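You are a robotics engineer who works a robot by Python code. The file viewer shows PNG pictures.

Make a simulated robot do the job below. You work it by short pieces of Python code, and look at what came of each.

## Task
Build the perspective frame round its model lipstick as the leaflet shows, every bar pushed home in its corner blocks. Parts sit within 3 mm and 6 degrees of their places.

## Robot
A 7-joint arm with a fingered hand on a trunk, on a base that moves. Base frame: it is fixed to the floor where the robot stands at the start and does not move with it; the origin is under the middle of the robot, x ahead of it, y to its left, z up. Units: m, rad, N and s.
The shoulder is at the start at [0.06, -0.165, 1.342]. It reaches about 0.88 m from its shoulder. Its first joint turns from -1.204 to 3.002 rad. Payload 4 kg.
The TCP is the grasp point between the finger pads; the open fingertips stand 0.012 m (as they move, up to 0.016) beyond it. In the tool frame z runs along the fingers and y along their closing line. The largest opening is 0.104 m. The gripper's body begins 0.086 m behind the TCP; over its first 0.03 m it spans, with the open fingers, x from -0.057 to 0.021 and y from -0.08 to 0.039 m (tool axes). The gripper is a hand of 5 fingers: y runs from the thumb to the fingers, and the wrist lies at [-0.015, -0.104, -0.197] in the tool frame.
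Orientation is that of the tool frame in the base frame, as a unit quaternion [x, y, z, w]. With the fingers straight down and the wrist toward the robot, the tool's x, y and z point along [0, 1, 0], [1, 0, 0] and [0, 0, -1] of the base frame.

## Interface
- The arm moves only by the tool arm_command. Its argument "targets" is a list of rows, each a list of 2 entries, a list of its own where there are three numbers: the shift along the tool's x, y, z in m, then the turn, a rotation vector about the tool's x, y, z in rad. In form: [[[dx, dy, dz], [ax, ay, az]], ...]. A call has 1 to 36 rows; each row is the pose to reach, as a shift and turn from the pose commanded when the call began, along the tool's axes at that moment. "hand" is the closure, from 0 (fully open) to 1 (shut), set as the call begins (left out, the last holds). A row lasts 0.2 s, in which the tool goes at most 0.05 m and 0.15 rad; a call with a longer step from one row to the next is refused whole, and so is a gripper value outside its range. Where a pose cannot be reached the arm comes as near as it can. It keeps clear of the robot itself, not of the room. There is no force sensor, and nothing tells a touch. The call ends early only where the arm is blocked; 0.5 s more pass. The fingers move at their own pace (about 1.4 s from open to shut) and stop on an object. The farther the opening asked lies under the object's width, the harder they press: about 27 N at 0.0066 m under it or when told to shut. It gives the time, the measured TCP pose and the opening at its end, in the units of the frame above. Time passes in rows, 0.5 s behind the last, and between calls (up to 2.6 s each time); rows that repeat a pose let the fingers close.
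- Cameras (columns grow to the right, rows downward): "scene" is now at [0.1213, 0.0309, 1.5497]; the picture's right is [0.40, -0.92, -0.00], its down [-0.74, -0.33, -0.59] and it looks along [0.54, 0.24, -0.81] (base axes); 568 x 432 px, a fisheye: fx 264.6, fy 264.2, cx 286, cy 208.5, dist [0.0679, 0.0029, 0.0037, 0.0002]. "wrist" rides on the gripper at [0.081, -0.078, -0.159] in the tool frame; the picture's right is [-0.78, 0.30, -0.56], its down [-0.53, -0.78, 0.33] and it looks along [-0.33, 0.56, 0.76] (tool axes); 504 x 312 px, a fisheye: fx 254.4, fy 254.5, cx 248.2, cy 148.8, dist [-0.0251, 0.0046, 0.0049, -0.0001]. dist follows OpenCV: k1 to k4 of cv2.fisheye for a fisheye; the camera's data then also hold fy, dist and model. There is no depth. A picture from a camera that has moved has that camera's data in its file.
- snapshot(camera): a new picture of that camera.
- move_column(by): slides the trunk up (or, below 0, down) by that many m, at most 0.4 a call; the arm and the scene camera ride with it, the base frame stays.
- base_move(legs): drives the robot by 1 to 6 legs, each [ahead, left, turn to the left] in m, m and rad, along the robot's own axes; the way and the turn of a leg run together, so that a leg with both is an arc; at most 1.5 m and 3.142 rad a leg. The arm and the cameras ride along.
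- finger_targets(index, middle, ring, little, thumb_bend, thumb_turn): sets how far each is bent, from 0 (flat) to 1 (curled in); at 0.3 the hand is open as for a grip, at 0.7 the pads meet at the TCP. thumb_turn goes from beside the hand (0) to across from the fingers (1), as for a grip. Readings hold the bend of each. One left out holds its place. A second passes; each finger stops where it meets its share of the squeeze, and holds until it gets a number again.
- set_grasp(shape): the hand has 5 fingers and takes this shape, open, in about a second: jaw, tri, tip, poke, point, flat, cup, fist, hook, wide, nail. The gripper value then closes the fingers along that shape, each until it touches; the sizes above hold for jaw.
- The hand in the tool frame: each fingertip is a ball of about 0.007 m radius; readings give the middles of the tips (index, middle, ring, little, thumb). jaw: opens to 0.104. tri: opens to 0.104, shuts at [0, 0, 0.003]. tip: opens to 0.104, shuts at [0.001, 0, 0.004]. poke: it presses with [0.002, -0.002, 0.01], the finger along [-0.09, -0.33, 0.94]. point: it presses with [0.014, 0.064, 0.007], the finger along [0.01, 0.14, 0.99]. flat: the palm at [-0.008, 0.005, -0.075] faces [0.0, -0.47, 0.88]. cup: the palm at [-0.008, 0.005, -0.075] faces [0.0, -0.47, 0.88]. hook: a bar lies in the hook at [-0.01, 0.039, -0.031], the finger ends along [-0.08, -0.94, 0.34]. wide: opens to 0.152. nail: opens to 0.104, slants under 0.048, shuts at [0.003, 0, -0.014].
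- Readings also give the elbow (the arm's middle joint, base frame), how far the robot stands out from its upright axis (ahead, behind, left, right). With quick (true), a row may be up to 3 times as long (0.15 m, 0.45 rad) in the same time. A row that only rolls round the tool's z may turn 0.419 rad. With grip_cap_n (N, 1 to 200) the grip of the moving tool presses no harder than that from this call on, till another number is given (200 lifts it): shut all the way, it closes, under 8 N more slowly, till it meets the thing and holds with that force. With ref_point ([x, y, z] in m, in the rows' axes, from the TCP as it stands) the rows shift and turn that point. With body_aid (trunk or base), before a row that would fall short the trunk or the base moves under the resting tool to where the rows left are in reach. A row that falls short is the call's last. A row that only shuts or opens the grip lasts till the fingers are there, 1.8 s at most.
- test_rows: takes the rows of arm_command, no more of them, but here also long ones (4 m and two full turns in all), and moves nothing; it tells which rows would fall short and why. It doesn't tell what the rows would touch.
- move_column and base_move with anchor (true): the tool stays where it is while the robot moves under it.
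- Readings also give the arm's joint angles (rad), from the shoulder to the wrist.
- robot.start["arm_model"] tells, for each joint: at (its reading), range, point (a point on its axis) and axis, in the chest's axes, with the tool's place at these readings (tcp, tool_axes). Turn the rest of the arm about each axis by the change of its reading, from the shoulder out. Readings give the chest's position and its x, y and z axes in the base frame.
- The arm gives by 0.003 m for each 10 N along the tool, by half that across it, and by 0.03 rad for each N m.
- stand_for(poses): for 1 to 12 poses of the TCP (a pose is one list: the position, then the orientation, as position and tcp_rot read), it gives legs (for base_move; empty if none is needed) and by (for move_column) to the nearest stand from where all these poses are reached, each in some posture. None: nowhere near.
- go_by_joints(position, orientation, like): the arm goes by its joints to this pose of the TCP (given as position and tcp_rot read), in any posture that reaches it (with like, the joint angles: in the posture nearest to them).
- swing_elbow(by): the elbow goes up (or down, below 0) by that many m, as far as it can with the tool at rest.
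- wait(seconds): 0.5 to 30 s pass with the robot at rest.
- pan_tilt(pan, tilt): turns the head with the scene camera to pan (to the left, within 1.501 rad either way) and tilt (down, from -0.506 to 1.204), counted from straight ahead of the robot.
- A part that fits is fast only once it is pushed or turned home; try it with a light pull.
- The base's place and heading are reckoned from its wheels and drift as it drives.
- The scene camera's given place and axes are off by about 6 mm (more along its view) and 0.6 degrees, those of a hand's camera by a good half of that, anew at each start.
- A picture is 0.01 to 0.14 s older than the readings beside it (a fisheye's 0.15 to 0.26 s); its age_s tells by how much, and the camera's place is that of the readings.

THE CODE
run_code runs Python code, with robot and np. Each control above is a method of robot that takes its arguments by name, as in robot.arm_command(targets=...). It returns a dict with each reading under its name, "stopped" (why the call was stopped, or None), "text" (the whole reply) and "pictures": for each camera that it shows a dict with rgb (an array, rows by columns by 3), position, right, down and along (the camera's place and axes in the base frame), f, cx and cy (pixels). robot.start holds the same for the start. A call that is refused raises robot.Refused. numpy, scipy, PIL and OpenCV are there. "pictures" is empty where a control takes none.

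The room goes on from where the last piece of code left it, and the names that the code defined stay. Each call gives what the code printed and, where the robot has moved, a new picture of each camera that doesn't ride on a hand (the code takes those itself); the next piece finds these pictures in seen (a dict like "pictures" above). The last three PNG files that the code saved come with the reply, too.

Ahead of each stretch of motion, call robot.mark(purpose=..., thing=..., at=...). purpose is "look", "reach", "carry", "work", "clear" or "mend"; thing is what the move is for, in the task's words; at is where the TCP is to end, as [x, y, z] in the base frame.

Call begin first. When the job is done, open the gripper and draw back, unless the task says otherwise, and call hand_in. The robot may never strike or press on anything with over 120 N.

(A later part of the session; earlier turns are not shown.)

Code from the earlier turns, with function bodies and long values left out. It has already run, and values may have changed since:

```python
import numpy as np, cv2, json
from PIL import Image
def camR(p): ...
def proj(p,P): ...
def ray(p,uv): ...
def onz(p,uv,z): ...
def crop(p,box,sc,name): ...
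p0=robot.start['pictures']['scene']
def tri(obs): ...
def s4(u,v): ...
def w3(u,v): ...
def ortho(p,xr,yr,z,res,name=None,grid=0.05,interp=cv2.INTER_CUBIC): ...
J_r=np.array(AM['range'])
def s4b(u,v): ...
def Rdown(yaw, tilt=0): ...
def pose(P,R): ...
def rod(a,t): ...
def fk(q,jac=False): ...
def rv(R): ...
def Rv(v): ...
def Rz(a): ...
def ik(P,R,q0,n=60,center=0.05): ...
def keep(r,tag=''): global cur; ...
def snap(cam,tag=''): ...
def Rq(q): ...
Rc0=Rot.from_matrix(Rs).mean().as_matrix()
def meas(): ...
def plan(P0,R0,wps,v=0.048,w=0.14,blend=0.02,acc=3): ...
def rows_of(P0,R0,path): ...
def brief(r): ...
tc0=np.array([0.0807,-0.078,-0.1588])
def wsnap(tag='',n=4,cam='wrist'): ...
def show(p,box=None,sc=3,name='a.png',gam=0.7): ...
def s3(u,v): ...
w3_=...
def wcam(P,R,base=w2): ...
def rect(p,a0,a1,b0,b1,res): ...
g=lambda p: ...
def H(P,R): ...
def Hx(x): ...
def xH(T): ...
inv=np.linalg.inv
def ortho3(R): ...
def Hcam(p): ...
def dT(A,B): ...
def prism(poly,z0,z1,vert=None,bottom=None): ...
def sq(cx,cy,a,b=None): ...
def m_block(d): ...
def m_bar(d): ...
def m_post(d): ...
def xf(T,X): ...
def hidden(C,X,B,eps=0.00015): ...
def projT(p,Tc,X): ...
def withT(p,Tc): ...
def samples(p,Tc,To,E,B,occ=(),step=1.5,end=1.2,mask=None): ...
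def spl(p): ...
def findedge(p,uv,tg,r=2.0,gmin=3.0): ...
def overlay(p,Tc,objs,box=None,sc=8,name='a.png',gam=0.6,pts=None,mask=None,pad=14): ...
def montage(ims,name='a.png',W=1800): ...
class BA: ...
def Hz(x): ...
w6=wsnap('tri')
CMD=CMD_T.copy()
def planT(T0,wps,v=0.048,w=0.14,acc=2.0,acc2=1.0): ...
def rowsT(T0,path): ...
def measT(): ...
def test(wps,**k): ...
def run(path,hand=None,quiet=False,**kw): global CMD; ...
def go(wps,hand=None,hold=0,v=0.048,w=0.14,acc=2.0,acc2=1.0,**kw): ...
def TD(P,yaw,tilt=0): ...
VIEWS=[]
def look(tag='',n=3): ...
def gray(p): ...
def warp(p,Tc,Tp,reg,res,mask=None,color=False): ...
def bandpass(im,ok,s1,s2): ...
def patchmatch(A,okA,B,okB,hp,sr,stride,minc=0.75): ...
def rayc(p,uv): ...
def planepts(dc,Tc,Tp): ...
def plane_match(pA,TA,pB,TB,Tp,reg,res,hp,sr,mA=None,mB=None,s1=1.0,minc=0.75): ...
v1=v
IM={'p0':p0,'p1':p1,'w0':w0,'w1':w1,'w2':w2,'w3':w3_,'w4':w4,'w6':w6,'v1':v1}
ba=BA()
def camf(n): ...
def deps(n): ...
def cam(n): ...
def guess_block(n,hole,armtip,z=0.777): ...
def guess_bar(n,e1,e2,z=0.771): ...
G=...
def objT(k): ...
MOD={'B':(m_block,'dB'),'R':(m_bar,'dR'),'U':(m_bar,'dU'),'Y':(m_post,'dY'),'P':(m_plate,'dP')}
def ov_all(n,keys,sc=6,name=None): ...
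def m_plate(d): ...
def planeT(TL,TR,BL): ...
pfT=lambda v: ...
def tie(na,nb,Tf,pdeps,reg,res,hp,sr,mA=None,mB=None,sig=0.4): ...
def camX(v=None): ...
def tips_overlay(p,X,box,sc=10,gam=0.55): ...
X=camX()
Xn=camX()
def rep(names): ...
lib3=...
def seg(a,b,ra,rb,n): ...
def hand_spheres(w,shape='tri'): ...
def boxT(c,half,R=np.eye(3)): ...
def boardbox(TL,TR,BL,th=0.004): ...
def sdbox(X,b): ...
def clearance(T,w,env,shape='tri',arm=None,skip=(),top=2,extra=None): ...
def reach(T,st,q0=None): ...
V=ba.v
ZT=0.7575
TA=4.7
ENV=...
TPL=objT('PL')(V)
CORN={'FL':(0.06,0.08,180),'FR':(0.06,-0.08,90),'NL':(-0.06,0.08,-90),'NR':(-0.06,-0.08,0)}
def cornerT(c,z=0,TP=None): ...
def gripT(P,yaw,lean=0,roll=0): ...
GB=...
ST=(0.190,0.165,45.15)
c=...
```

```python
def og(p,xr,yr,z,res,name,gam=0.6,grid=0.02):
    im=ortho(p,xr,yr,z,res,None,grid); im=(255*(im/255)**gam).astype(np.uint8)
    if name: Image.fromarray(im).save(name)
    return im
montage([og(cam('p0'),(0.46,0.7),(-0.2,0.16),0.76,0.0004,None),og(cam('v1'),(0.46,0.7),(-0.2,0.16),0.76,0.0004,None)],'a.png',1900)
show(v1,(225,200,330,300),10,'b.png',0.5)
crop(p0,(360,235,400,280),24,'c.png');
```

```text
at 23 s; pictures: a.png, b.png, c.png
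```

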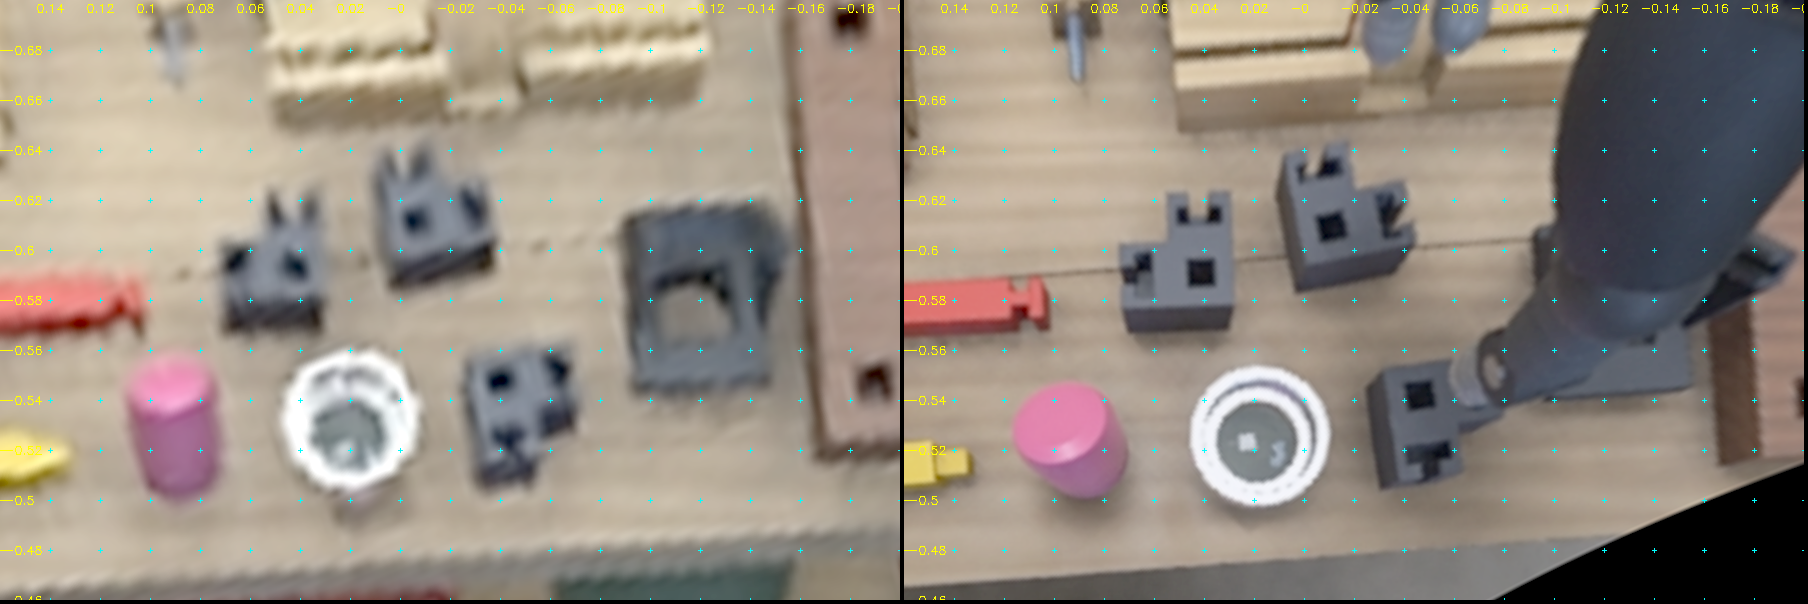

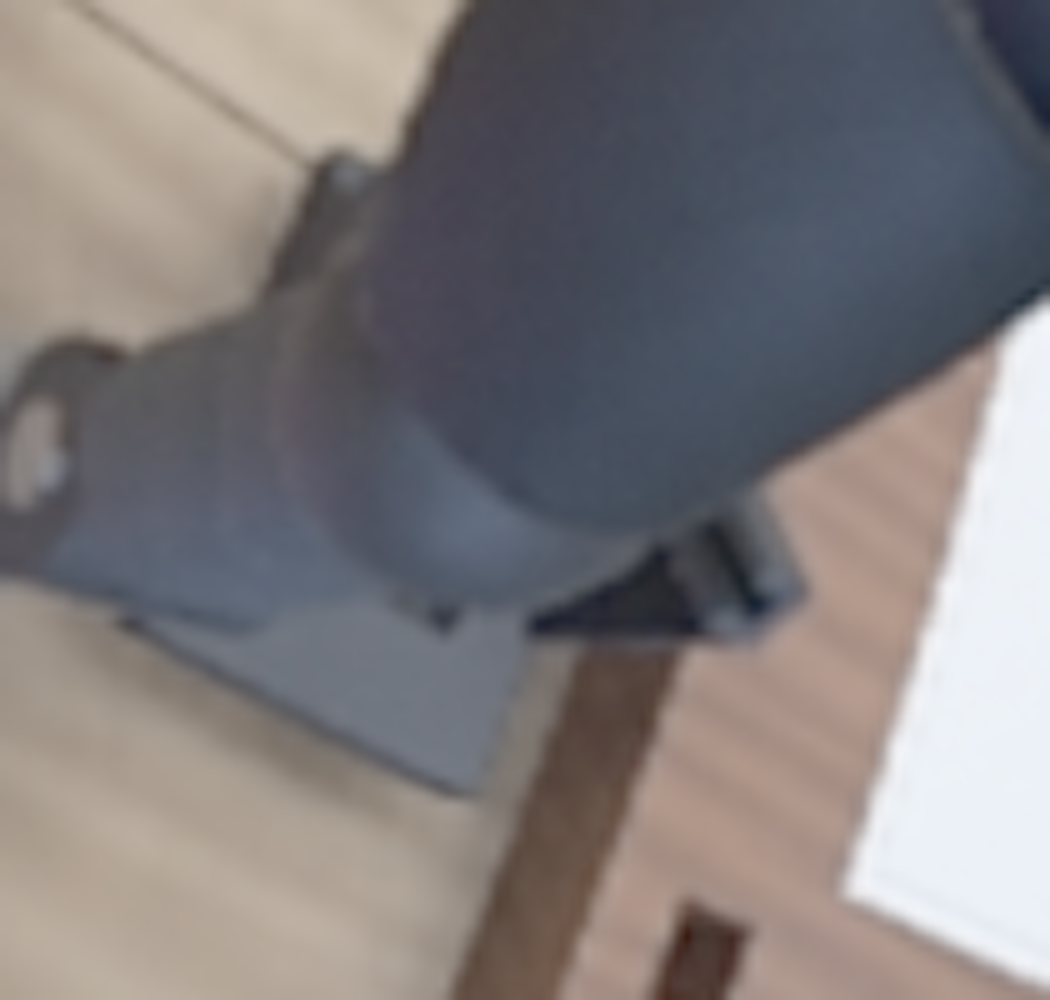

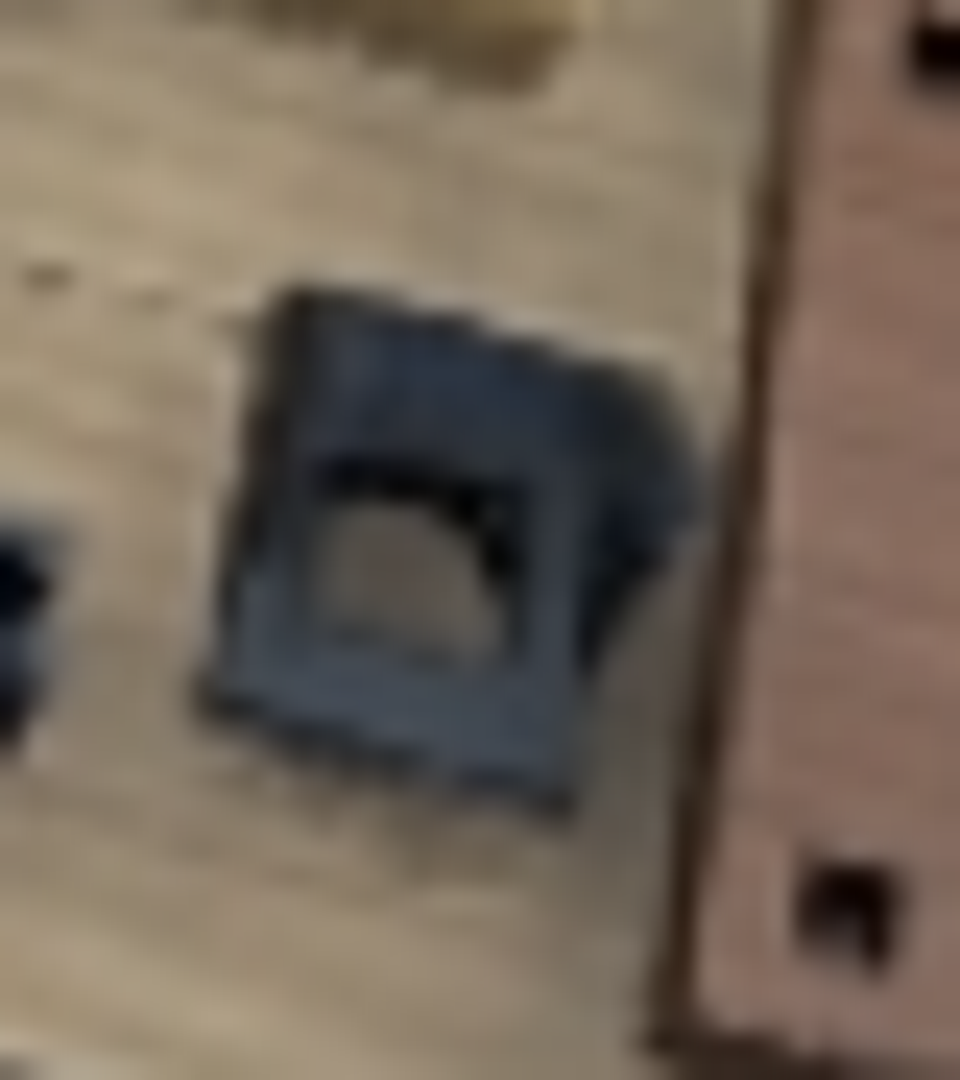

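```python
def sdbox(X,b):
    Q=np.abs(xf(inv(b[0]),X))
    if len(b[1])==2: Q=np.c_[np.hypot(Q[:,0],Q[:,1]),Q[:,2]]
    Q=Q-b[1]; return np.linalg.norm(np.maximum(Q,0),axis=1)+np.minimum(Q.max(1),0)
def cyl(x,y,r,h,z0=None): return (H([x,y,(ZT if z0 is None else z0)+h/2],np.eye(3)),np.array([r,h/2]))
def lying(a,b,w,h):
    a=np.array(a);b=np.array(b);d=b-a; return boxT([*(a+b)/2,ZT+h/2],[np.linalg.norm(d)/2,w/2,h/2],rod([0,0,1],np.arctan2(d[1],d[0])))
c=cam('p1')
def P1(u,v,z): return onz(c,s3(u,v),z)[:2]
POSE={k:objT(k)(ba.v) for k in G if k!='PL'}
def guessB(hole,tip):
    a,b=P1(*hole,0.782),P1(*tip,0.782); return Hz([*a,ZT,np.arctan2(b[1]-a[1],b[0]-a[0])])
def guessL(e1,e2,z,post=False):
    a,b=P1(*e1,z),P1(*e2,z); T=Hz([*(a+b)/2,ZT,np.arctan2(b[1]-a[1],b[0]-a[0])]); return T@H([0,0,0.008],rod([0,1,0],np.pi/2)) if post else T
POSE['B1']=Hz([0.630,0.628,ZT,np.radians(5)]); POSE['B2']=Hz([0.484,0.598,ZT,np.radians(-62)])
POSE['U1']=guessL((447,765),(510,777),0.768); POSE['U2']=guessL((406,858),(474,874),0.768)
POSE['R3']=guessL((470,666),(492,594),0.768); POSE['R4']=Hz([0.917,0.666,ZT,np.radians(6)])
POSE['Y1']=guessL((635,736),(765,723),0.768,1); POSE['Y2']=guessL((615,763),(747,766),0.768,1); POSE['Y3']=guessL((774,956),(928,946),0.768,1)
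ENV.update({'mirror':boxT([0.585,-0.118,ZT+0.03],[0.023,0.029,0.03]),'mirror0':boxT([0.573,-0.118,ZT+0.008],[0.034,0.029,0.008]),'lensA':cyl(0.5185,0.347,0.026,0.028),'lensB':cyl(0.521,0.02,0.026,0.028),
'pink':cyl(0.515,0.088,0.018,0.056),'case':cyl(0.742,0.695,0.021,0.095),'orange':cyl(0.592,0.535,0.027,0.042),'redcup':cyl(0.718,0.547,0.025,0.02),
'wp1':lying(P1(573,806,0.768),P1(722,802,0.768),0.021,0.021),'wp2':lying(P1(881,708,0.768),P1(896,838,0.768),0.021,0.021),'wp3':lying(P1(948,683,0.768),P1(964,810,0.768),0.021,0.021),
'wp4':lying([0.737,-0.185],[0.755,-0.345],0.021,0.021),'brown':boxT([0.62,-0.28,ZT+0.009],[0.095,0.115,0.009],Rz(5)),'plate':(TPL@H([0,0,-0.008],np.eye(3)),np.array([0.09,0.11,0.008]))})
def partboxes(k,T):
    if k[0]=='B': return {k+'a':(T@H([0.009,0,0.0125],np.eye(3)),np.array([0.021,0.012,0.0125])),k+'b':(T@H([0,0.009,0.0125],np.eye(3)),np.array([0.012,0.021,0.0125]))}
    if k[0] in 'RU': return {k+'a':(T@H([0,0,0.008],np.eye(3)),np.array([0.0616 if k[0]=='R' else 0.0416,0.008,0.008]))}
    return {k+'a':(T,np.array([0.008,0.008,0.065])),k+'b':(T,np.array([0.0045,0.0045,0.077]))}
def env(without=()):
    e={k:b for k,b in ENV.items() if k not in without}
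    for k,T in POSE.items():
        if k not in without: e.update(partboxes(k,T))
    return e
def yawof(T): return np.degrees(np.arctan2(T[1,1],T[0,1]))
GB={'thumb@x':([0.009,0,0.0175],180,0.042),'thumb@y':([0,0.009,0.0175],-90,0.042),'fing@x':([0.009,0,0.0175],0,0.042),'fing@y':([0,0.009,0.0175],90,0.042),'diag':([0.0035,0.0035,0.0175],-135,0.034)}
for k in ['B8','B7','B6','B5','B4','B3']:
    for n,(P,yaw,w) in GB.items():
        for lean in (0,-15,15):
            T=POSE[k]@gripT(P,yaw,lean)
            if abs(yawof(T))>135: continue
            q,ep,er,pts,m=reach(T,ST+(1.33,))
            cl=clearance(T,w+0.016,env([k]),arm=pts,skip=('table',))
            if ep<0.001 and cl[0][0]>1: print(k,n,'yaw %.0f'%yawof(T),'lean',lean,q.round(2),'margin %.2f'%m,cl)
```

```text
B8 thumb@x yaw 8 lean 15 [-0.9  -0.2   0.58  2.03 -0.03 -0.55  0.17] margin 0.20 [(7, 'B7a', 'finger'), (7, 'B7b', 'finger')]
B8 diag yaw 53 lean 0 [-0.87  0.03  0.82  1.8   1.33 -0.94 -1.33] margin 0.28 [(3, 'lensB', 'tip'), (5, 'mirror', 'curled')]
B5 fing@y yaw 5 lean 0 [-0.24  0.21 -0.19  1.82 -0.4  -1.19  1.06] margin 0.61 [(26, 'B4a', 'tip'), (26, 'B4b', 'tip')]
B5 fing@y yaw 5 lean -15 [-0.35  0.21 -0.07  1.85 -0.23 -0.9   1.08] margin 0.61 [(26, 'B4a', 'tip'), (26, 'B4b', 'tip')]
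B5 fing@y yaw 5 lean 15 [-0.13  0.13 -0.25  1.72 -0.58 -1.4   0.95] margin 0.53 [(25, 'B4a', 'tip'), (25, 'B4b', 'tip')]
B4 fing@x yaw 29 lean 0 [-0.19  0.3  -0.32  1.81 -0.21 -1.03  0.78] margin 0.71 [(4, 'wp1', 'tip'), (8, 'B5b', 'curled')]
B4 fing@x yaw 29 lean 15 [-0.11  0.22 -0.42  1.74 -0.47 -1.23  0.75] margin 0.63 [(6, 'wp1', 'tip'), (8, 'lensA', 'tip')]
B4 diag yaw -106 lean 0 [ 0.91  0.44 -1.6   1.17  1.31 -1.68 -2.83] margin 0.17 [(2, 'B5a', 'tip'), (2, 'B5b', 'tip')]
B3 thumb@x yaw -104 lean 0 [ 0.93  0.11 -1.54  0.76  1.26 -1.73 -2.95] margin 0.05 [(3, 'orange', 'tip'), (22, 'B4b', 'finger')]
B3 thumb@x yaw -104 lean -15 [ 0.92  0.04 -1.62  0.77  1.13 -1.76 -2.73] margin 0.25 [(3, 'orange', 'tip'), (10, 'R1a', 'curled')]
B3 thumb@x yaw -104 lean 15 [ 0.72 -0.38  0.67  0.63 -0.9  -1.87  2.48] margin 0.02 [(3, 'orange', 'tip'), (17, 'B4b', 'finger')]
B3 thumb@y yaw -14 lean 0 [ 0.07 -0.1  -0.43  1.46 -0.7  -1.51  1.5 ] margin 0.31 [(8, 'R1a', 'tip'), (22, 'B4b', 'curled')]
B3 thumb@y yaw -14 lean -15 [-0.06 -0.03 -0.43  1.59 -0.7  -1.28  1.66] margin 0.37 [(7, 'R1a', 'tip'), (14, 'B4b', 'curled')]
B3 thumb@y yaw -14 lean 15 [ 0.21 -0.18 -0.41  1.25 -0.75 -1.68  1.37] margin 0.22 [(8, 'R1a', 'tip'), (29, 'wp1', 'finger')]
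B3 fing@x yaw 76 lean 0 [ 0.11  0.43 -0.59  1.62  0.41 -0.83  0.02] margin 0.83 [(2, 'orange', 'finger'), (25, 'B4b', 'tip')]
B3 fing@x yaw 76 lean -15 [ 0.15  0.46 -0.53  1.5   0.85 -0.81 -0.18] margin 0.87 [(2, 'orange', 'finger'), (18, 'wp1', 'curled')]
B3 fing@x yaw 76 lean 15 [ 0.07  0.36 -0.63  1.67 -0.01 -0.89  0.13] margin 0.76 [(2, 'orange', 'finger'), (26, 'lensA', 'tip')]
B3 diag yaw -59 lean 0 [ 0.28 -0.32 -0.14  1.12 -0.83 -1.78  2.06] margin 0.08 [(15, 'B4b', 'finger'), (28, 'lensA', 'curled')]
B3 diag yaw -59 lean -15 [ 0.15 -0.29 -0.26  1.25 -0.91 -1.65  2.24] margin 0.11 [(13, 'B4b', 'finger'), (19, 'R1a', 'curled')]
B3 diag yaw -59 lean 15 [ 0.46 -0.34  0.02  0.87 -0.81 -1.86  1.92] margin 0.06 [(17, 'B4b', 'finger'), (26, 'orange', 'thumb')]
at 23 s; pictures: none, as the robot has not moved
```

```python
GB={'thumb@x':([0.009,0,0.020],180,0.042),'thumb@y':([0,0.009,0.020],-90,0.042),'fing@x':([0.009,0,0.020],0,0.042),'fing@y':([0,0.009,0.020],90,0.042),'diag':([0.0035,0.0035,0.020],-135,0.034)}
for k in ['B8','B7','B6']:
    for n,(P,yaw,w) in GB.items():
        for lean in (0,12):
            T=POSE[k]@gripT(P,yaw,lean)
            if abs(yawof(T))>135: continue
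            q,ep,er,pts,m=reach(T,ST+(1.33,))
            cl=clearance(T,w+0.010,env([k]),arm=pts,skip=('table',),top=4)
            if ep<0.001: print(k,n,'yaw %.0f'%yawof(T),'lean',lean,'margin %.2f'%m,cl)
```

```text
B8 thumb@x yaw 8 lean 0 margin 0.23 [(2, 'mirror', 'curled'), (12, 'B7a', 'finger'), (12, 'B7b', 'finger'), (19, 'mirror0', 'curled')]
B8 thumb@x yaw 8 lean 12 margin 0.21 [(10, 'B7a', 'finger'), (10, 'B7b', 'finger'), (10, 'mirror', 'curled'), (27, 'lensB', 'tip')]
B8 thumb@y yaw 98 lean 0 margin 0.31 [(-6, 'lensB', 'tip'), (1, 'mirror0', 'tip'), (7, 'mirror', 'thumb'), (11, 'B7a', 'curled')]
B8 thumb@y yaw 98 lean 12 margin 0.28 [(-7, 'lensB', 'tip'), (1, 'mirror0', 'tip'), (12, 'mirror', 'tip'), (21, 'B7a', 'curled')]
B8 fing@y yaw -82 lean 0 margin 0.15 [(-4, 'lensB', 'tip'), (-2, 'mirror', 'finger'), (2, 'mirror0', 'tip'), (40, 'B6a', 'tip')]
B8 fing@y yaw -82 lean 12 margin 0.17 [(-9, 'mirror', 'finger'), (-5, 'lensB', 'tip'), (1, 'mirror0', 'tip'), (36, 'B6a', 'tip')]
B8 diag yaw 53 lean 0 margin 0.28 [(4, 'lensB', 'tip'), (5, 'mirror', 'curled'), (14, 'B7a', 'finger'), (14, 'B7b', 'finger')]
B8 diag yaw 53 lean 12 margin 0.18 [(2, 'lensB', 'tip'), (11, 'mirror', 'curled'), (17, 'B7a', 'finger'), (17, 'B7b', 'finger')]
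B7 thumb@x yaw 101 lean 0 margin 0.43 [(-4, 'B6a', 'tip'), (-2, 'B6b', 'tip'), (3, 'rack', 'curled'), (16, 'mirror', 'thumb')]
B7 thumb@x yaw 101 lean 12 margin 0.38 [(-2, 'B6a', 'tip'), (-2, 'B6b', 'tip'), (13, 'rack', 'curled'), (14, 'mirror', 'thumb')]
B7 fing@x yaw -79 lean 0 margin 0.21 [(-2, 'B6a', 'tip'), (-2, 'B6b', 'tip'), (10, 'mirror', 'finger'), (11, 'B8a', 'curled')]
B7 fing@x yaw -79 lean 12 margin 0.22 [(-2, 'B6a', 'tip'), (-2, 'B6b', 'tip'), (11, 'mirror', 'finger'), (18, 'rack', 'finger')]
B7 fing@y yaw 11 lean 0 margin 0.33 [(-10, 'rack', 'tip'), (12, 'B8a', 'tip'), (12, 'B8b', 'tip'), (17, 'lensB', 'tip')]
B7 fing@y yaw 11 lean 12 margin 0.35 [(-11, 'rack', 'tip'), (14, 'B8a', 'tip'), (14, 'B8b', 'tip'), (14, 'lensB', 'tip')]
B6 thumb@y yaw -88 lean 0 margin 0.14 [(-2, 'B7a', 'tip'), (-2, 'B7b', 'tip'), (6, 'lensB', 'curled'), (7, 'R2a', 'tip')]
B6 thumb@y yaw -88 lean 12 margin 0.13 [(-4, 'B7a', 'tip'), (-4, 'B7b', 'tip'), (7, 'R2a', 'tip'), (14, 'lensB', 'curled')]
B6 fing@x yaw 2 lean 0 margin 0.35 [(-2, 'lensB', 'tip'), (0, 'rack', 'tip'), (8, 'B7a', 'curled'), (8, 'B7b', 'curled')]
B6 fing@x yaw 2 lean 12 margin 0.39 [(-1, 'rack', 'finger'), (0, 'lensB', 'tip'), (15, 'B7b', 'tip'), (16, 'B7a', 'curled')]
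B6 fing@y yaw 92 lean 0 margin 0.38 [(-1, 'B7a', 'tip'), (-1, 'B7b', 'tip'), (7, 'R2a', 'tip'), (15, 'rack', 'curled')]
B6 fing@y yaw 92 lean 12 margin 0.26 [(-1, 'B7a', 'tip'), (-1, 'B7b', 'tip'), (6, 'R2a', 'tip'), (16, 'pink', 'finger')]
B6 diag yaw -133 lean 0 margin 0.32 [(-4, 'lensB', 'tip'), (7, 'pink', 'curled'), (12, 'B7a', 'tip'), (12, 'B7b', 'tip')]
B6 diag yaw -133 lean 12 margin 0.10 [(-2, 'lensB', 'tip'), (8, 'green', 'camera'), (11, 'B7a', 'tip'), (11, 'B7b', 'tip')]
at 23 s; pictures: none, as the robot has not moved
```

```python
lib4=r'''
_samples=samples if '_samples' not in globals() else _samples
def handocc(p):
    if 'hs' not in p:
        rd=p['rd']; ft=np.array(rd['fingertips']); w=max(0,ft[:2,1].mean()-ft[4,1]-0.015) if rd['shape']!='tip' else max(0,ft[0,1]-ft[4,1]-0.015)
        S,N=hand_spheres(w,rd['shape'] if rd['shape'] in('tri','tip','jaw') else 'tri'); k=np.isin(N,['tip','finger','thumb','curled','palm']); S=S[k].copy(); N=N[k]
        off=(ft[0,1]+ft[4,1])/2; S[N=='tip',1]+=off
        S[:,3]+=np.where(N=='tip',0.0015,0.001); p['hs']=np.c_[xf(inv(XC),S[:,:3]),S[:,3]]
    return p['hs']
def samples(p,Tc,To,E,B,occ=(),step=1.5,end=1.2,mask=None):
    I,T,uv,tg=_samples(p,Tc,To,E,B,occ,step,end,mask)
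    if p.get('usehand') and len(I):
        X=xf(inv(Tc)@To,E[I,0]*(1-T[:,None])+E[I,1]*T[:,None]); L=np.linalg.norm(X,axis=1); D=X/L[:,None]; S=handocc(p)
        t=np.clip(D@S[:,:3].T,0,L[:,None]); d2=(S[:,:3]**2).sum(1)[None]-2*t*(D@S[:,:3].T)+t*t
        ok=(d2>S[:,3]**2).all(1); I,T,uv,tg=I[ok],T[ok],uv[ok],tg[ok]
    return I,T,uv,tg
def look(tag='',n=3):
    p=wsnap(tag,n); p['cmd']=CMD.copy(); p['tag']=tag; p['k']=len(VIEWS); p['usehand']=True; VIEWS.append(p)
    # the TCP reading and the camera's place carry separate noise: take the mean
    A=H(p['P'],p['R']); Bc=Hcam(p)@inv(XN); p['T']=A@Hx(0.5*xH(inv(A)@Bc)); return p
def model(k): m,dn=MOD[k[0]]; return m(DIM[dn])
def fit_table(p,k,T0=None,rs=(4,3,2,1.5,1.2),sz=0.0012,show_=True,mask=None,occ=()):
    """a part that rests on the table; gives its pose in the tool frame"""
    T0=POSE[k] if T0 is None else T0; b=BA(); b.add('o',np.zeros(6),[0.01,0.01,sz,0.002,0.002,0.2]); Tc=p['T']@XC; E,B=model(k)
    f=lambda v:H(T0[:3,3]+v['o'][:3],Rv(v['o'][3:])@T0[:3,:3])
    b.edge(p,['o'],lambda v:Tc,f,lambda v:(E,B),mask=hmP if mask is None else mask,occ=(lambda v:occ)); b.solve(rs); T=f(b.v)
    print(k,'moved mm',(b.v['o'][:3]*1000).round(1),'deg',np.degrees(b.v['o'][3:]).round(2),'sd',(b.sd('o')[:3]*1000).round(2),b.stats())
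    p.setdefault('seen',{})[k]=T
    if show_: overlay(p,Tc,[(T,E,B)],sc=8,name='a.png',pad=22)
    return inv(p['T'])@T
'''
open('lib4.py','w').write(lib4); exec(lib4)
XN=H(tc0,Rc0); XC=camX()
DIM={k:ba.v[k].copy() for k in('dB','dR','dU','dY','dP')}
DIM['dB']=ba.v['dB']*1.004; DIM['dR']=ba.v['dR']*1.004; DIM['dU']=DIM['dR'].copy(); DIM['dU'][0]-=20; DIM['dY']=ba.v['dY']*1.004
hmP=np.zeros((312,504),np.uint8)
cv2.fillPoly(hmP,[(np.array([(895,380),(920,315),(950,285),(1020,288),(1310,540),(1400,530),(1512,570),(1512,936),(1115,936),(1110,850),(1000,690),(870,740),(800,640),(840,550),(950,485)])/3).astype(np.int32)],1)
def closure(w): return float(np.clip(1-w/0.103,0,1))
P,yaw,w=GB['diag']; GR=gripT(P,yaw,12); Tg=POSE['B8']@GR
def up(T,dz): T=T.copy(); T[2,3]+=dz; return T
robot.mark(purpose='reach',thing='corner block for the far left peg',at=Tg[:3,3].tolist())
wps=[up(Tg,0.055),(up(Tg,0.032),0.015)]
for T in planT(CMD,wps)[::2]: print(clearance(T,0.06,env(['B8']),skip=('table',)))
if test(wps):
    go(wps,hand=closure(0.046),hold=1); print(cur['fingertips']); v=look('pre B8'); Tp=fit_table(v,'B8'); show(v,name='b.png')
    print('to go (tool frame)',(xH(Tp@GR)*[1e3,1e3,1e3,57.3,57.3,57.3]).round(1))
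```

```text
[(66, 'mirror', 'curled'), (70, 'B7a', 'tip')]
[(61, 'mirror', 'curled'), (63, 'B7a', 'tip')]
[(54, 'B7a', 'tip'), (54, 'B7b', 'tip')]
[(42, 'lensB', 'tip'), (48, 'B7a', 'tip')]
[(23, 'lensB', 'tip'), (34, 'B7a', 'tip')]
[(16, 'lensB', 'tip'), (28, 'B7a', 'tip')]
11 rows: ok
t 25.0 P [0.5314, -0.0425, 0.8101] yaw 52.8 z [ 0.169 -0.126 -0.977] w 0.0462 q [-1.138, 0.187, 0.552, 1.95, 1.262, -0.435, -1.166] elb [0.1889, -0.1659, 1.1894] chest z 1.343  
   meas-cmd mm [-1.2 -0.6  0.1] deg [-0.03 -0.22 -0.35]
[[0.0097, 0.03, 0.0042], [-0.0079, 0.0301, 0.004], [-0.0244, -0.0069, -0.0565], [-0.0353, -0.0078, -0.0626], [-0.0002, -0.0311, 0.0031]]
B8 moved mm [-0.4 -2.4  1.4] deg [-0.01  0.04  0.12] sd [0.32 0.07 0.39] [(230, 237, 0.2)]
to go (tool frame) [ 4.6 -0.9 30.   0.1  0.2 -0.5]
at 25 s; pictures: scene, a.png, b.png
```

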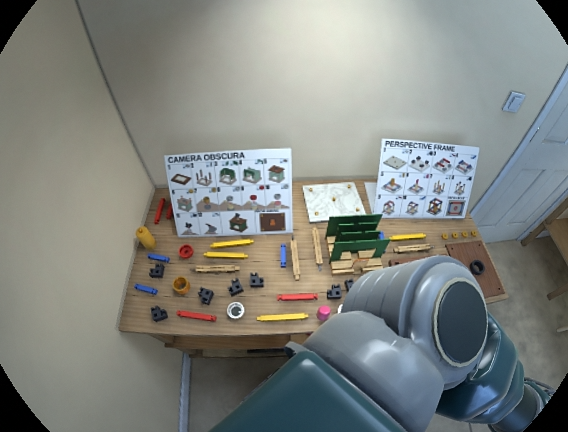

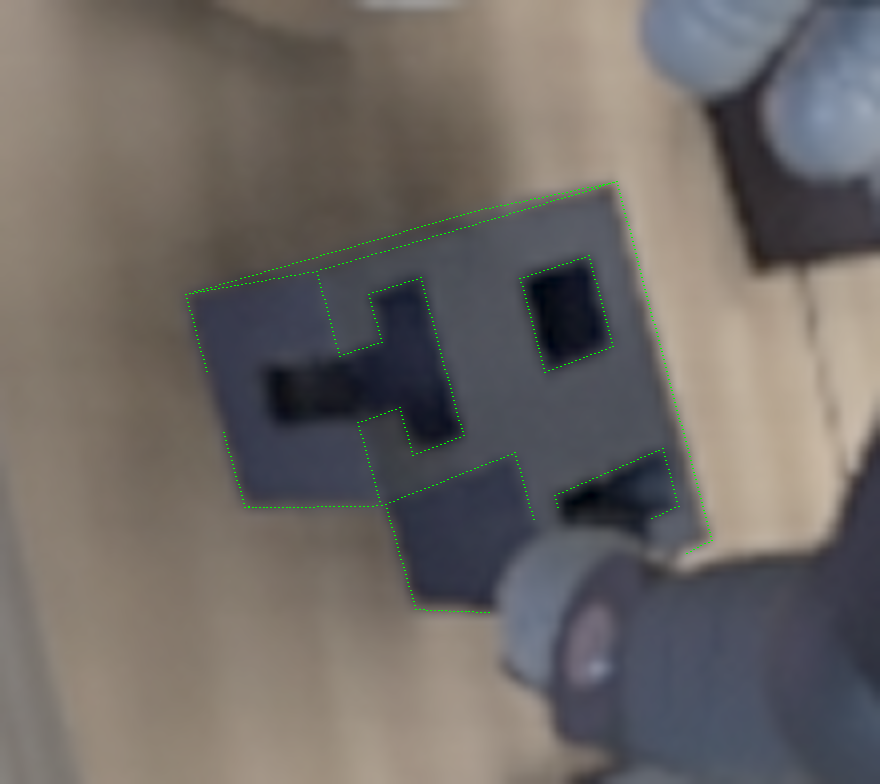

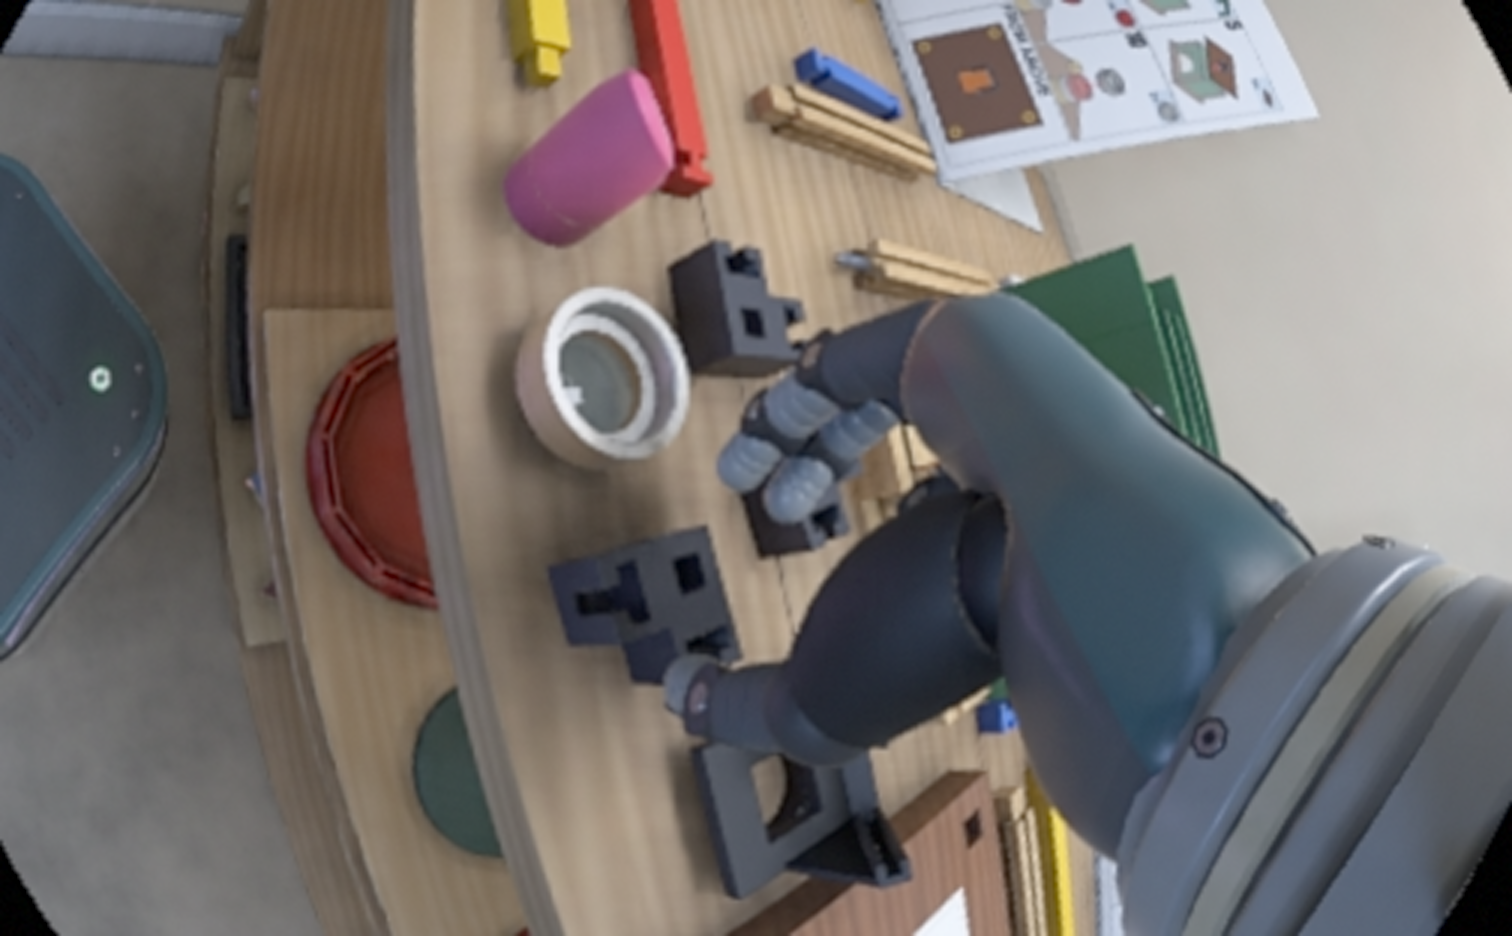

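```python
v2=v
def addview(n,p):
    IM[n]=p; ba.add('c'+n,np.zeros(6),[0.0006]*3+[0.0013]*3)
def camf(n):
    p=IM[n]; T=p['T']@XN if 'T' in p else Hcam(p)
    def f(v):
        Tc=T@Hx(v['c'+n])@Hx(v['Xs' if n[0]=='p' else 'Xw'])
        if n in('p0','w0'): Tc=Hz([v['od'][0],v['od'][1],0,v['od'][2]])@Tc
        return Tc
    return f
def addobs(n,k,mask=None,ok=None):
    m,dn=MOD[k[0]]
    ba.edge(IM[n],deps(n)+['o'+k,'zt',dn],camf(n),objT(k),lambda v,m=m,dn=dn:m(v[dn]),mask=hmP if mask is None else mask)
addview('v2',v2)
pinkmask=hmP.copy(); cv2.fillPoly(pinkmask,[(np.array([(500,190),(630,60),(680,130),(670,185),(560,250)])/3).astype(np.int32)],1)
addobs('v2','B8'); addobs('v2','B6'); addobs('v2','R2',pinkmask)
for i,uv in {0:(749,461),1:(795,491),4:(694,684)}.items():
    t=np.array(v2['rd']['fingertips'][i]); print(projT(v2,XC,t[None])[0],w3(*uv))
ba.solve(rs=(4,3,2,1.5,1.2)); print(ba.stats()[-3:])
rep(['Xw','cv1','cv2','cw6','zt','dB','dR','oPL','oB8'])
montage(ov_all('v2',['B6','B8','R2'],8)+[tips_overlay(v2,camX(),(215,115,300,245),6)],'a.png')
```

```text
[246.29915424 155.13168607] (249.33333333333334, 153.33333333333334)
[262.55279826 165.80839986] (264.6666666666667, 163.33333333333334)
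[232.5984901  227.90114868] (231.0, 227.66666666666666)
[(228, 236, 0.19), (167, 175, 0.2), (96, 100, 0.16)]
Xw [-1.7  2.1 -1.3] [-0.26 -0.06  0.05] [0.7 0.7 1.4]
cv1 [ 1.7 -0.2 -1. ] [ 0.03 -0.06 -0.04] [0.5 0.5 0.4]
cv2 [-0.7 -0.4  0.9] [-0.    0.    0.07] [0.5 0.5 0.5]
cw6 [-0.5  0.3 -0.3] [-0.04  0.04 -0.01] [0.6 0.6 0.6]
zt [0.7577] [0.0013]
dB [11.89 29.87 17.77 24.52  8.29  3.36  5.12 25.22] [0.05 0.1  0.08 0.1  0.07 0.08 0.05 0.16]
dR [61.3   7.74  5.19  7.05  2.78  7.53 14.53] [0.2  0.06 0.16 0.17 0.1  0.1  0.23]
oPL [0.9595 0.0182 0.1327] [0.001  0.0012 0.0026]
oB8 [ 0.5364 -0.0393 -2.9985] [0.0008 0.0006 0.0035]
at 25 s; pictures: a.png
```

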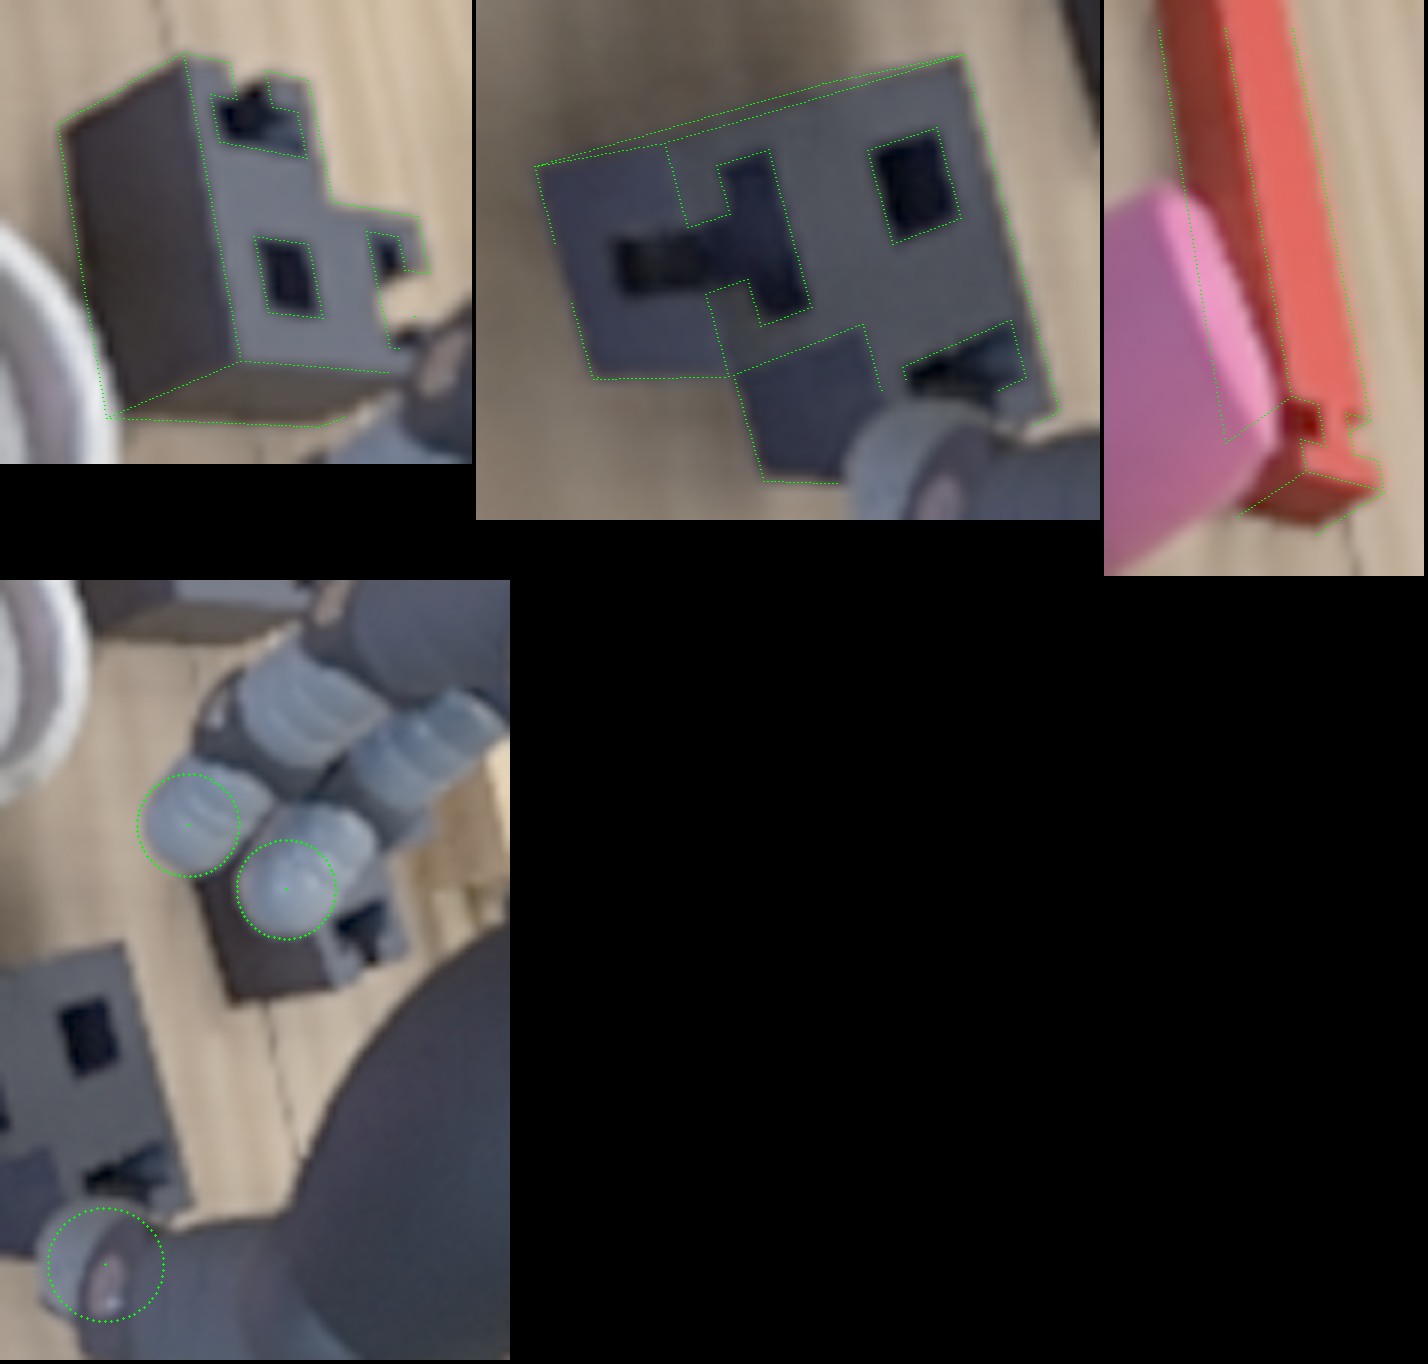

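```python
def adopt():
    global XC,ZT,TPL
    XC=camX(); ZT=float(ba.v['zt'][0])
    for p in VIEWS: p.pop('hs',None)
adopt()
for k in ('B8','B6','B7','R2'): POSE[k]=objT(k)(ba.v)
Tp=fit_table(v2,'B8',show_=False)
GR=gripT([0.0035,0.0035,0.020],-135,12); GR=GR@H([-0.0006,0,0],np.eye(3))
Tg=CMD@Tp@GR; print(dT(Tg,CMD).round(1))
wps=[(up(Tg,0.018),0.012),(Tg,0.012)]
if test(wps):
    go(wps,acc=1,acc2=1)
    run([CMD],hand=1.0); print(cur['fingertips'],cur['bend'])
    v=look('grip B8'); Tp=fit_table(v,'B8',rs=(5,4,3,2,1.5,1.2)); print('grip vs plan',(xH(Tp@GR)*[1e3,1e3,1e3,57.3,57.3,57.3]).round(1)); show(v,name='b.png')
```

```text
B8 moved mm [-0.2 -0.6  1.2] deg [-0.01  0.05  0.09] sd [0.32 0.07 0.39] [(232, 239, 0.19)]
[  2.4  -1.8 -30.7  -0.    0.2   0.4]
6 rows: ok
t 26.3 P [0.5344, -0.0438, 0.7797] yaw 53.4 z [ 0.16  -0.13  -0.978] w 0.0462 q [-1.084, 0.218, 0.504, 1.847, 1.309, -0.401, -1.237] elb [0.204, -0.1625, 1.171] chest z 1.343  
   meas-cmd mm [-0.6 -0.1  0.4] deg [-0.35  0.16 -0.27]
t 27.6 P [0.5342, -0.0437, 0.7798] yaw 53.4 z [ 0.16  -0.13  -0.978] w 0.0273 q [-1.084, 0.218, 0.504, 1.847, 1.307, -0.401, -1.237] elb [0.204, -0.1625, 1.171] chest z 1.343  
   meas-cmd mm [-0.8  0.   0.5] deg [-0.35  0.16 -0.27]
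[[0.0096, 0.0207, 0.0039], [-0.009, 0.0193, 0.0035], [-0.0245, -0.0077, -0.0568], [-0.0362, -0.0078, -0.0636], [0.0002, -0.019, 0.0021]] [0.59, 0.6, 0.96, 0.97, 0.6, 1.0]
B8 moved mm [ 0.  -0.5  2. ] deg [-0.04  0.04  1.87] sd [0.38 0.1  0.39] [(180, 202, 0.21)]
grip vs plan [-0.5 -0.4 -0.4 -0.8 -0.1 -1.6]
at 28 s; pictures: scene, a.png, b.png
```

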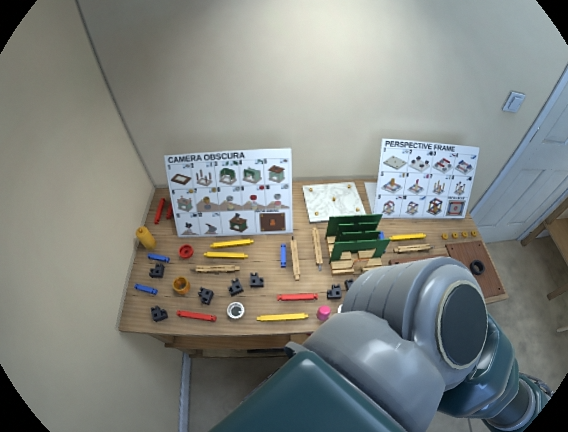

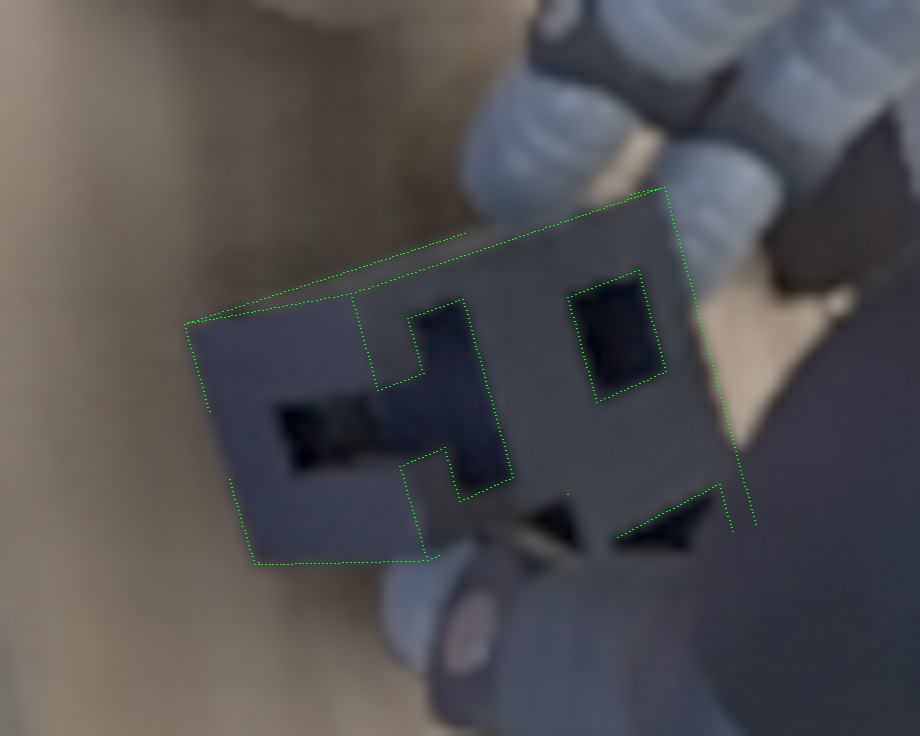

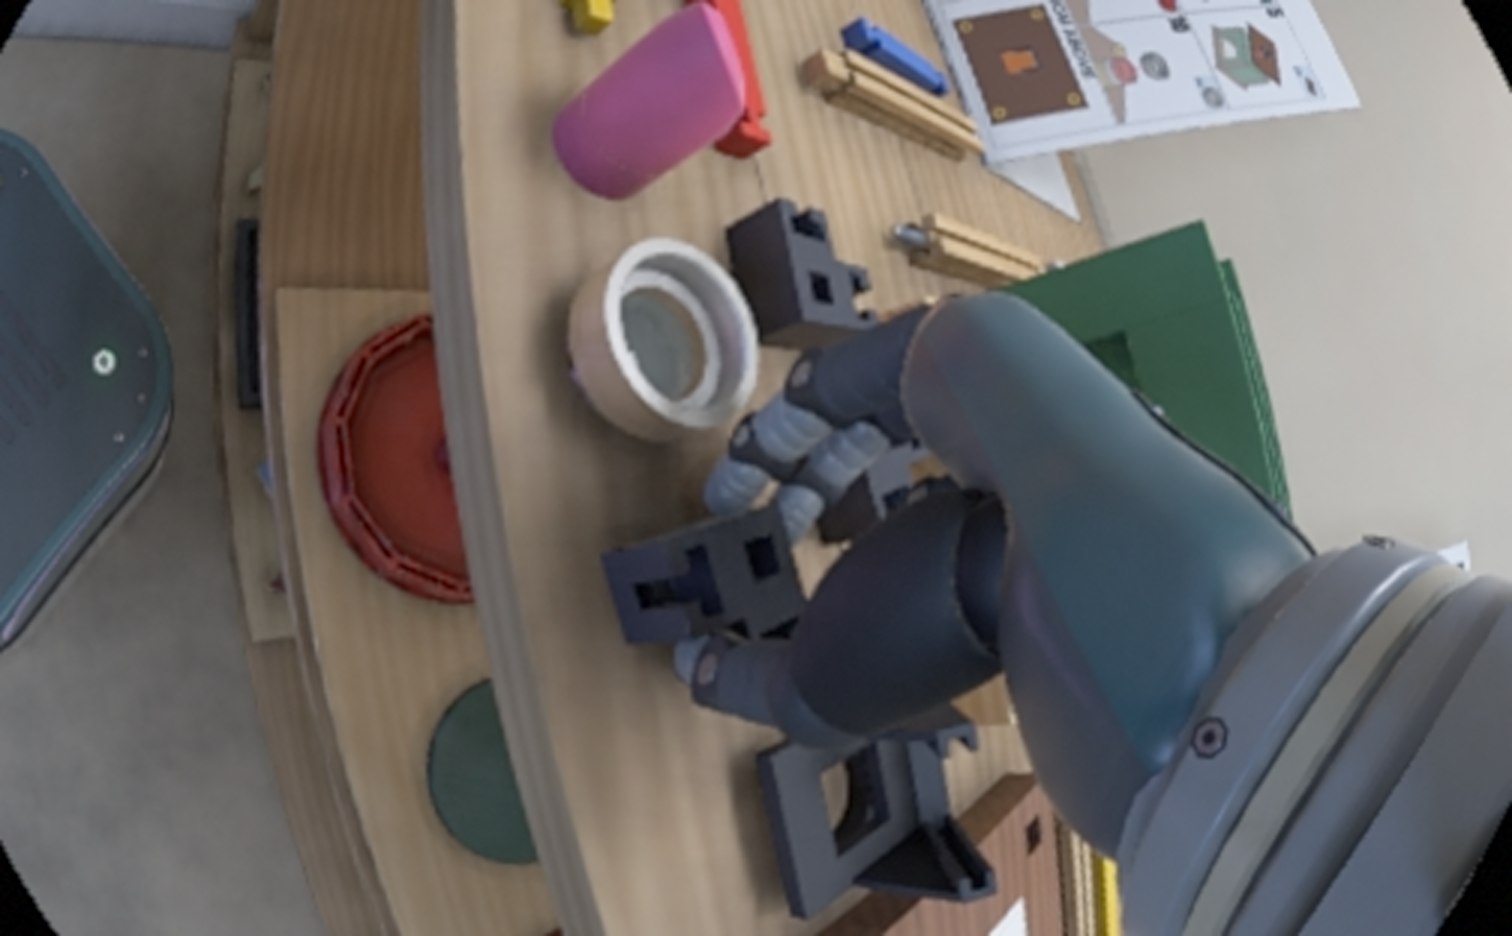

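```python
v3=v; Th=Tp.copy(); HELD='B8'; T_B8_old=POSE.pop('B8')
def held_spheres(k,Th):
    if k[0]=='B': X=np.array([[x,y,z,0.0105] for x,y in((-0.003,-0.003),(0.021,0.003),(0.021,-0.003),(0.003,0.021),(-0.003,0.021)) for z in(0.0105,0.015)])
    elif k[0] in'RU': L=0.055 if k[0]=='R' else 0.035; X=seg((-L,0,0.008),(L,0,0.008),0.009,0.009,10)
    elif k[0]=='Y': X=seg((0,0,-0.07),(0,0,0.07),0.009,0.009,12)
    elif k[0]=='C': X=seg((0,0,0.02),(0,0,0.075),0.021,0.021,6)
    else: X=seg((0,0,0.016),(0,0,0.04),0.017,0.017,4)
    return np.c_[xf(Th,X[:,:3]),X[:,3]]
def stand(dz=0):
    c=cur['chest position']; return (c[0],c[1],np.degrees(cur['robot x, y, heading'][2]),c[2]+dz)
def check(wps,w,held=None,without=(),T0=None,dz=0,shape=None,skip=('table',),q0=None,every=1,**k):
    path=planT(CMD if T0 is None else T0,wps,**k); q=np.array(cur['joint angles']) if q0 is None else q0; e=env(without); out=[]; worst=1
    for i,T in enumerate(path):
        if i%every and i<len(path)-1: continue
        bx,by,hd,cz=stand(dz); Tch=H([bx,by,cz],Rz(hd)); Tc=inv(Tch)@T
        q,ep,er,pts=ik(Tc[:3,3],Tc[:3,:3],q,n=14,center=0.02); worst=min(worst,np.minimum(q-J_r[:,0],J_r[:,1]-q).min())
        c=clearance(T,w,e,shape or cur['shape'],arm=xf(Tch,pts),skip=skip,top=1,extra=None if held is None else held_spheres(*held))[0]
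        out.append('%d:%d %s/%s%s'%(i,*c,' !%.0f'%(ep*1e3) if ep>0.002 else ''))
    print(' | '.join(out),'| joint margin %.2f'%worst,q.round(2)); return q
TPL=objT('PL')(ba.v)
Tgt=cornerT('FL')@inv(Th); print(Tgt[:3,3],yawof(Tgt))
Thov=up(Tgt,0.024); DZ=-0.11
T1=up(CMD,0.06); T2=H([0.58,-0.02,0.93],CMD[:3,:3]); T3=H([0.70,0.02,0.975],Tgt[:3,:3]); T4=H([0.92,0.08,0.975],Tgt[:3,:3])
wps=[(T1,0.03),T2,T3,T4,up(Thov,-DZ)]
q=check(wps,0.028,(HELD,Th)); test(wps)
check([Tgt],0.028,(HELD,Th),T0=Thov,dz=DZ,q0=q,skip=('table','plate'))
```

```text
[1.00581814 0.10172594 0.79374159] 50.861717859063816
0:6 lensB/tip | 1:13 lensB/tip | 2:24 mirror/held | 3:39 mirror/held | 4:74 mirror/held | 5:84 green/tip | 6:66 green/tip | 7:56 green/held | 8:62 green/held | 9:64 green/held | 10:64 green/held | 11:75 green/held | 12:57 CO/finger | 13:47 CO/finger | 14:47 CO/finger | 15:41 back/curled | 16:36 back/curled | joint margin 0.02 [ 0.42  0.84  0.13  0.86  0.98 -0.95 -0.86]
17 rows: ok
0:36 back/curled | 1:36 back/curled | 2:36 back/curled | 3:36 back/curled | joint margin 0.75 [ 0.44  0.82  0.12  0.78  1.   -0.9  -0.92]
at 28 s; pictures: scene
```

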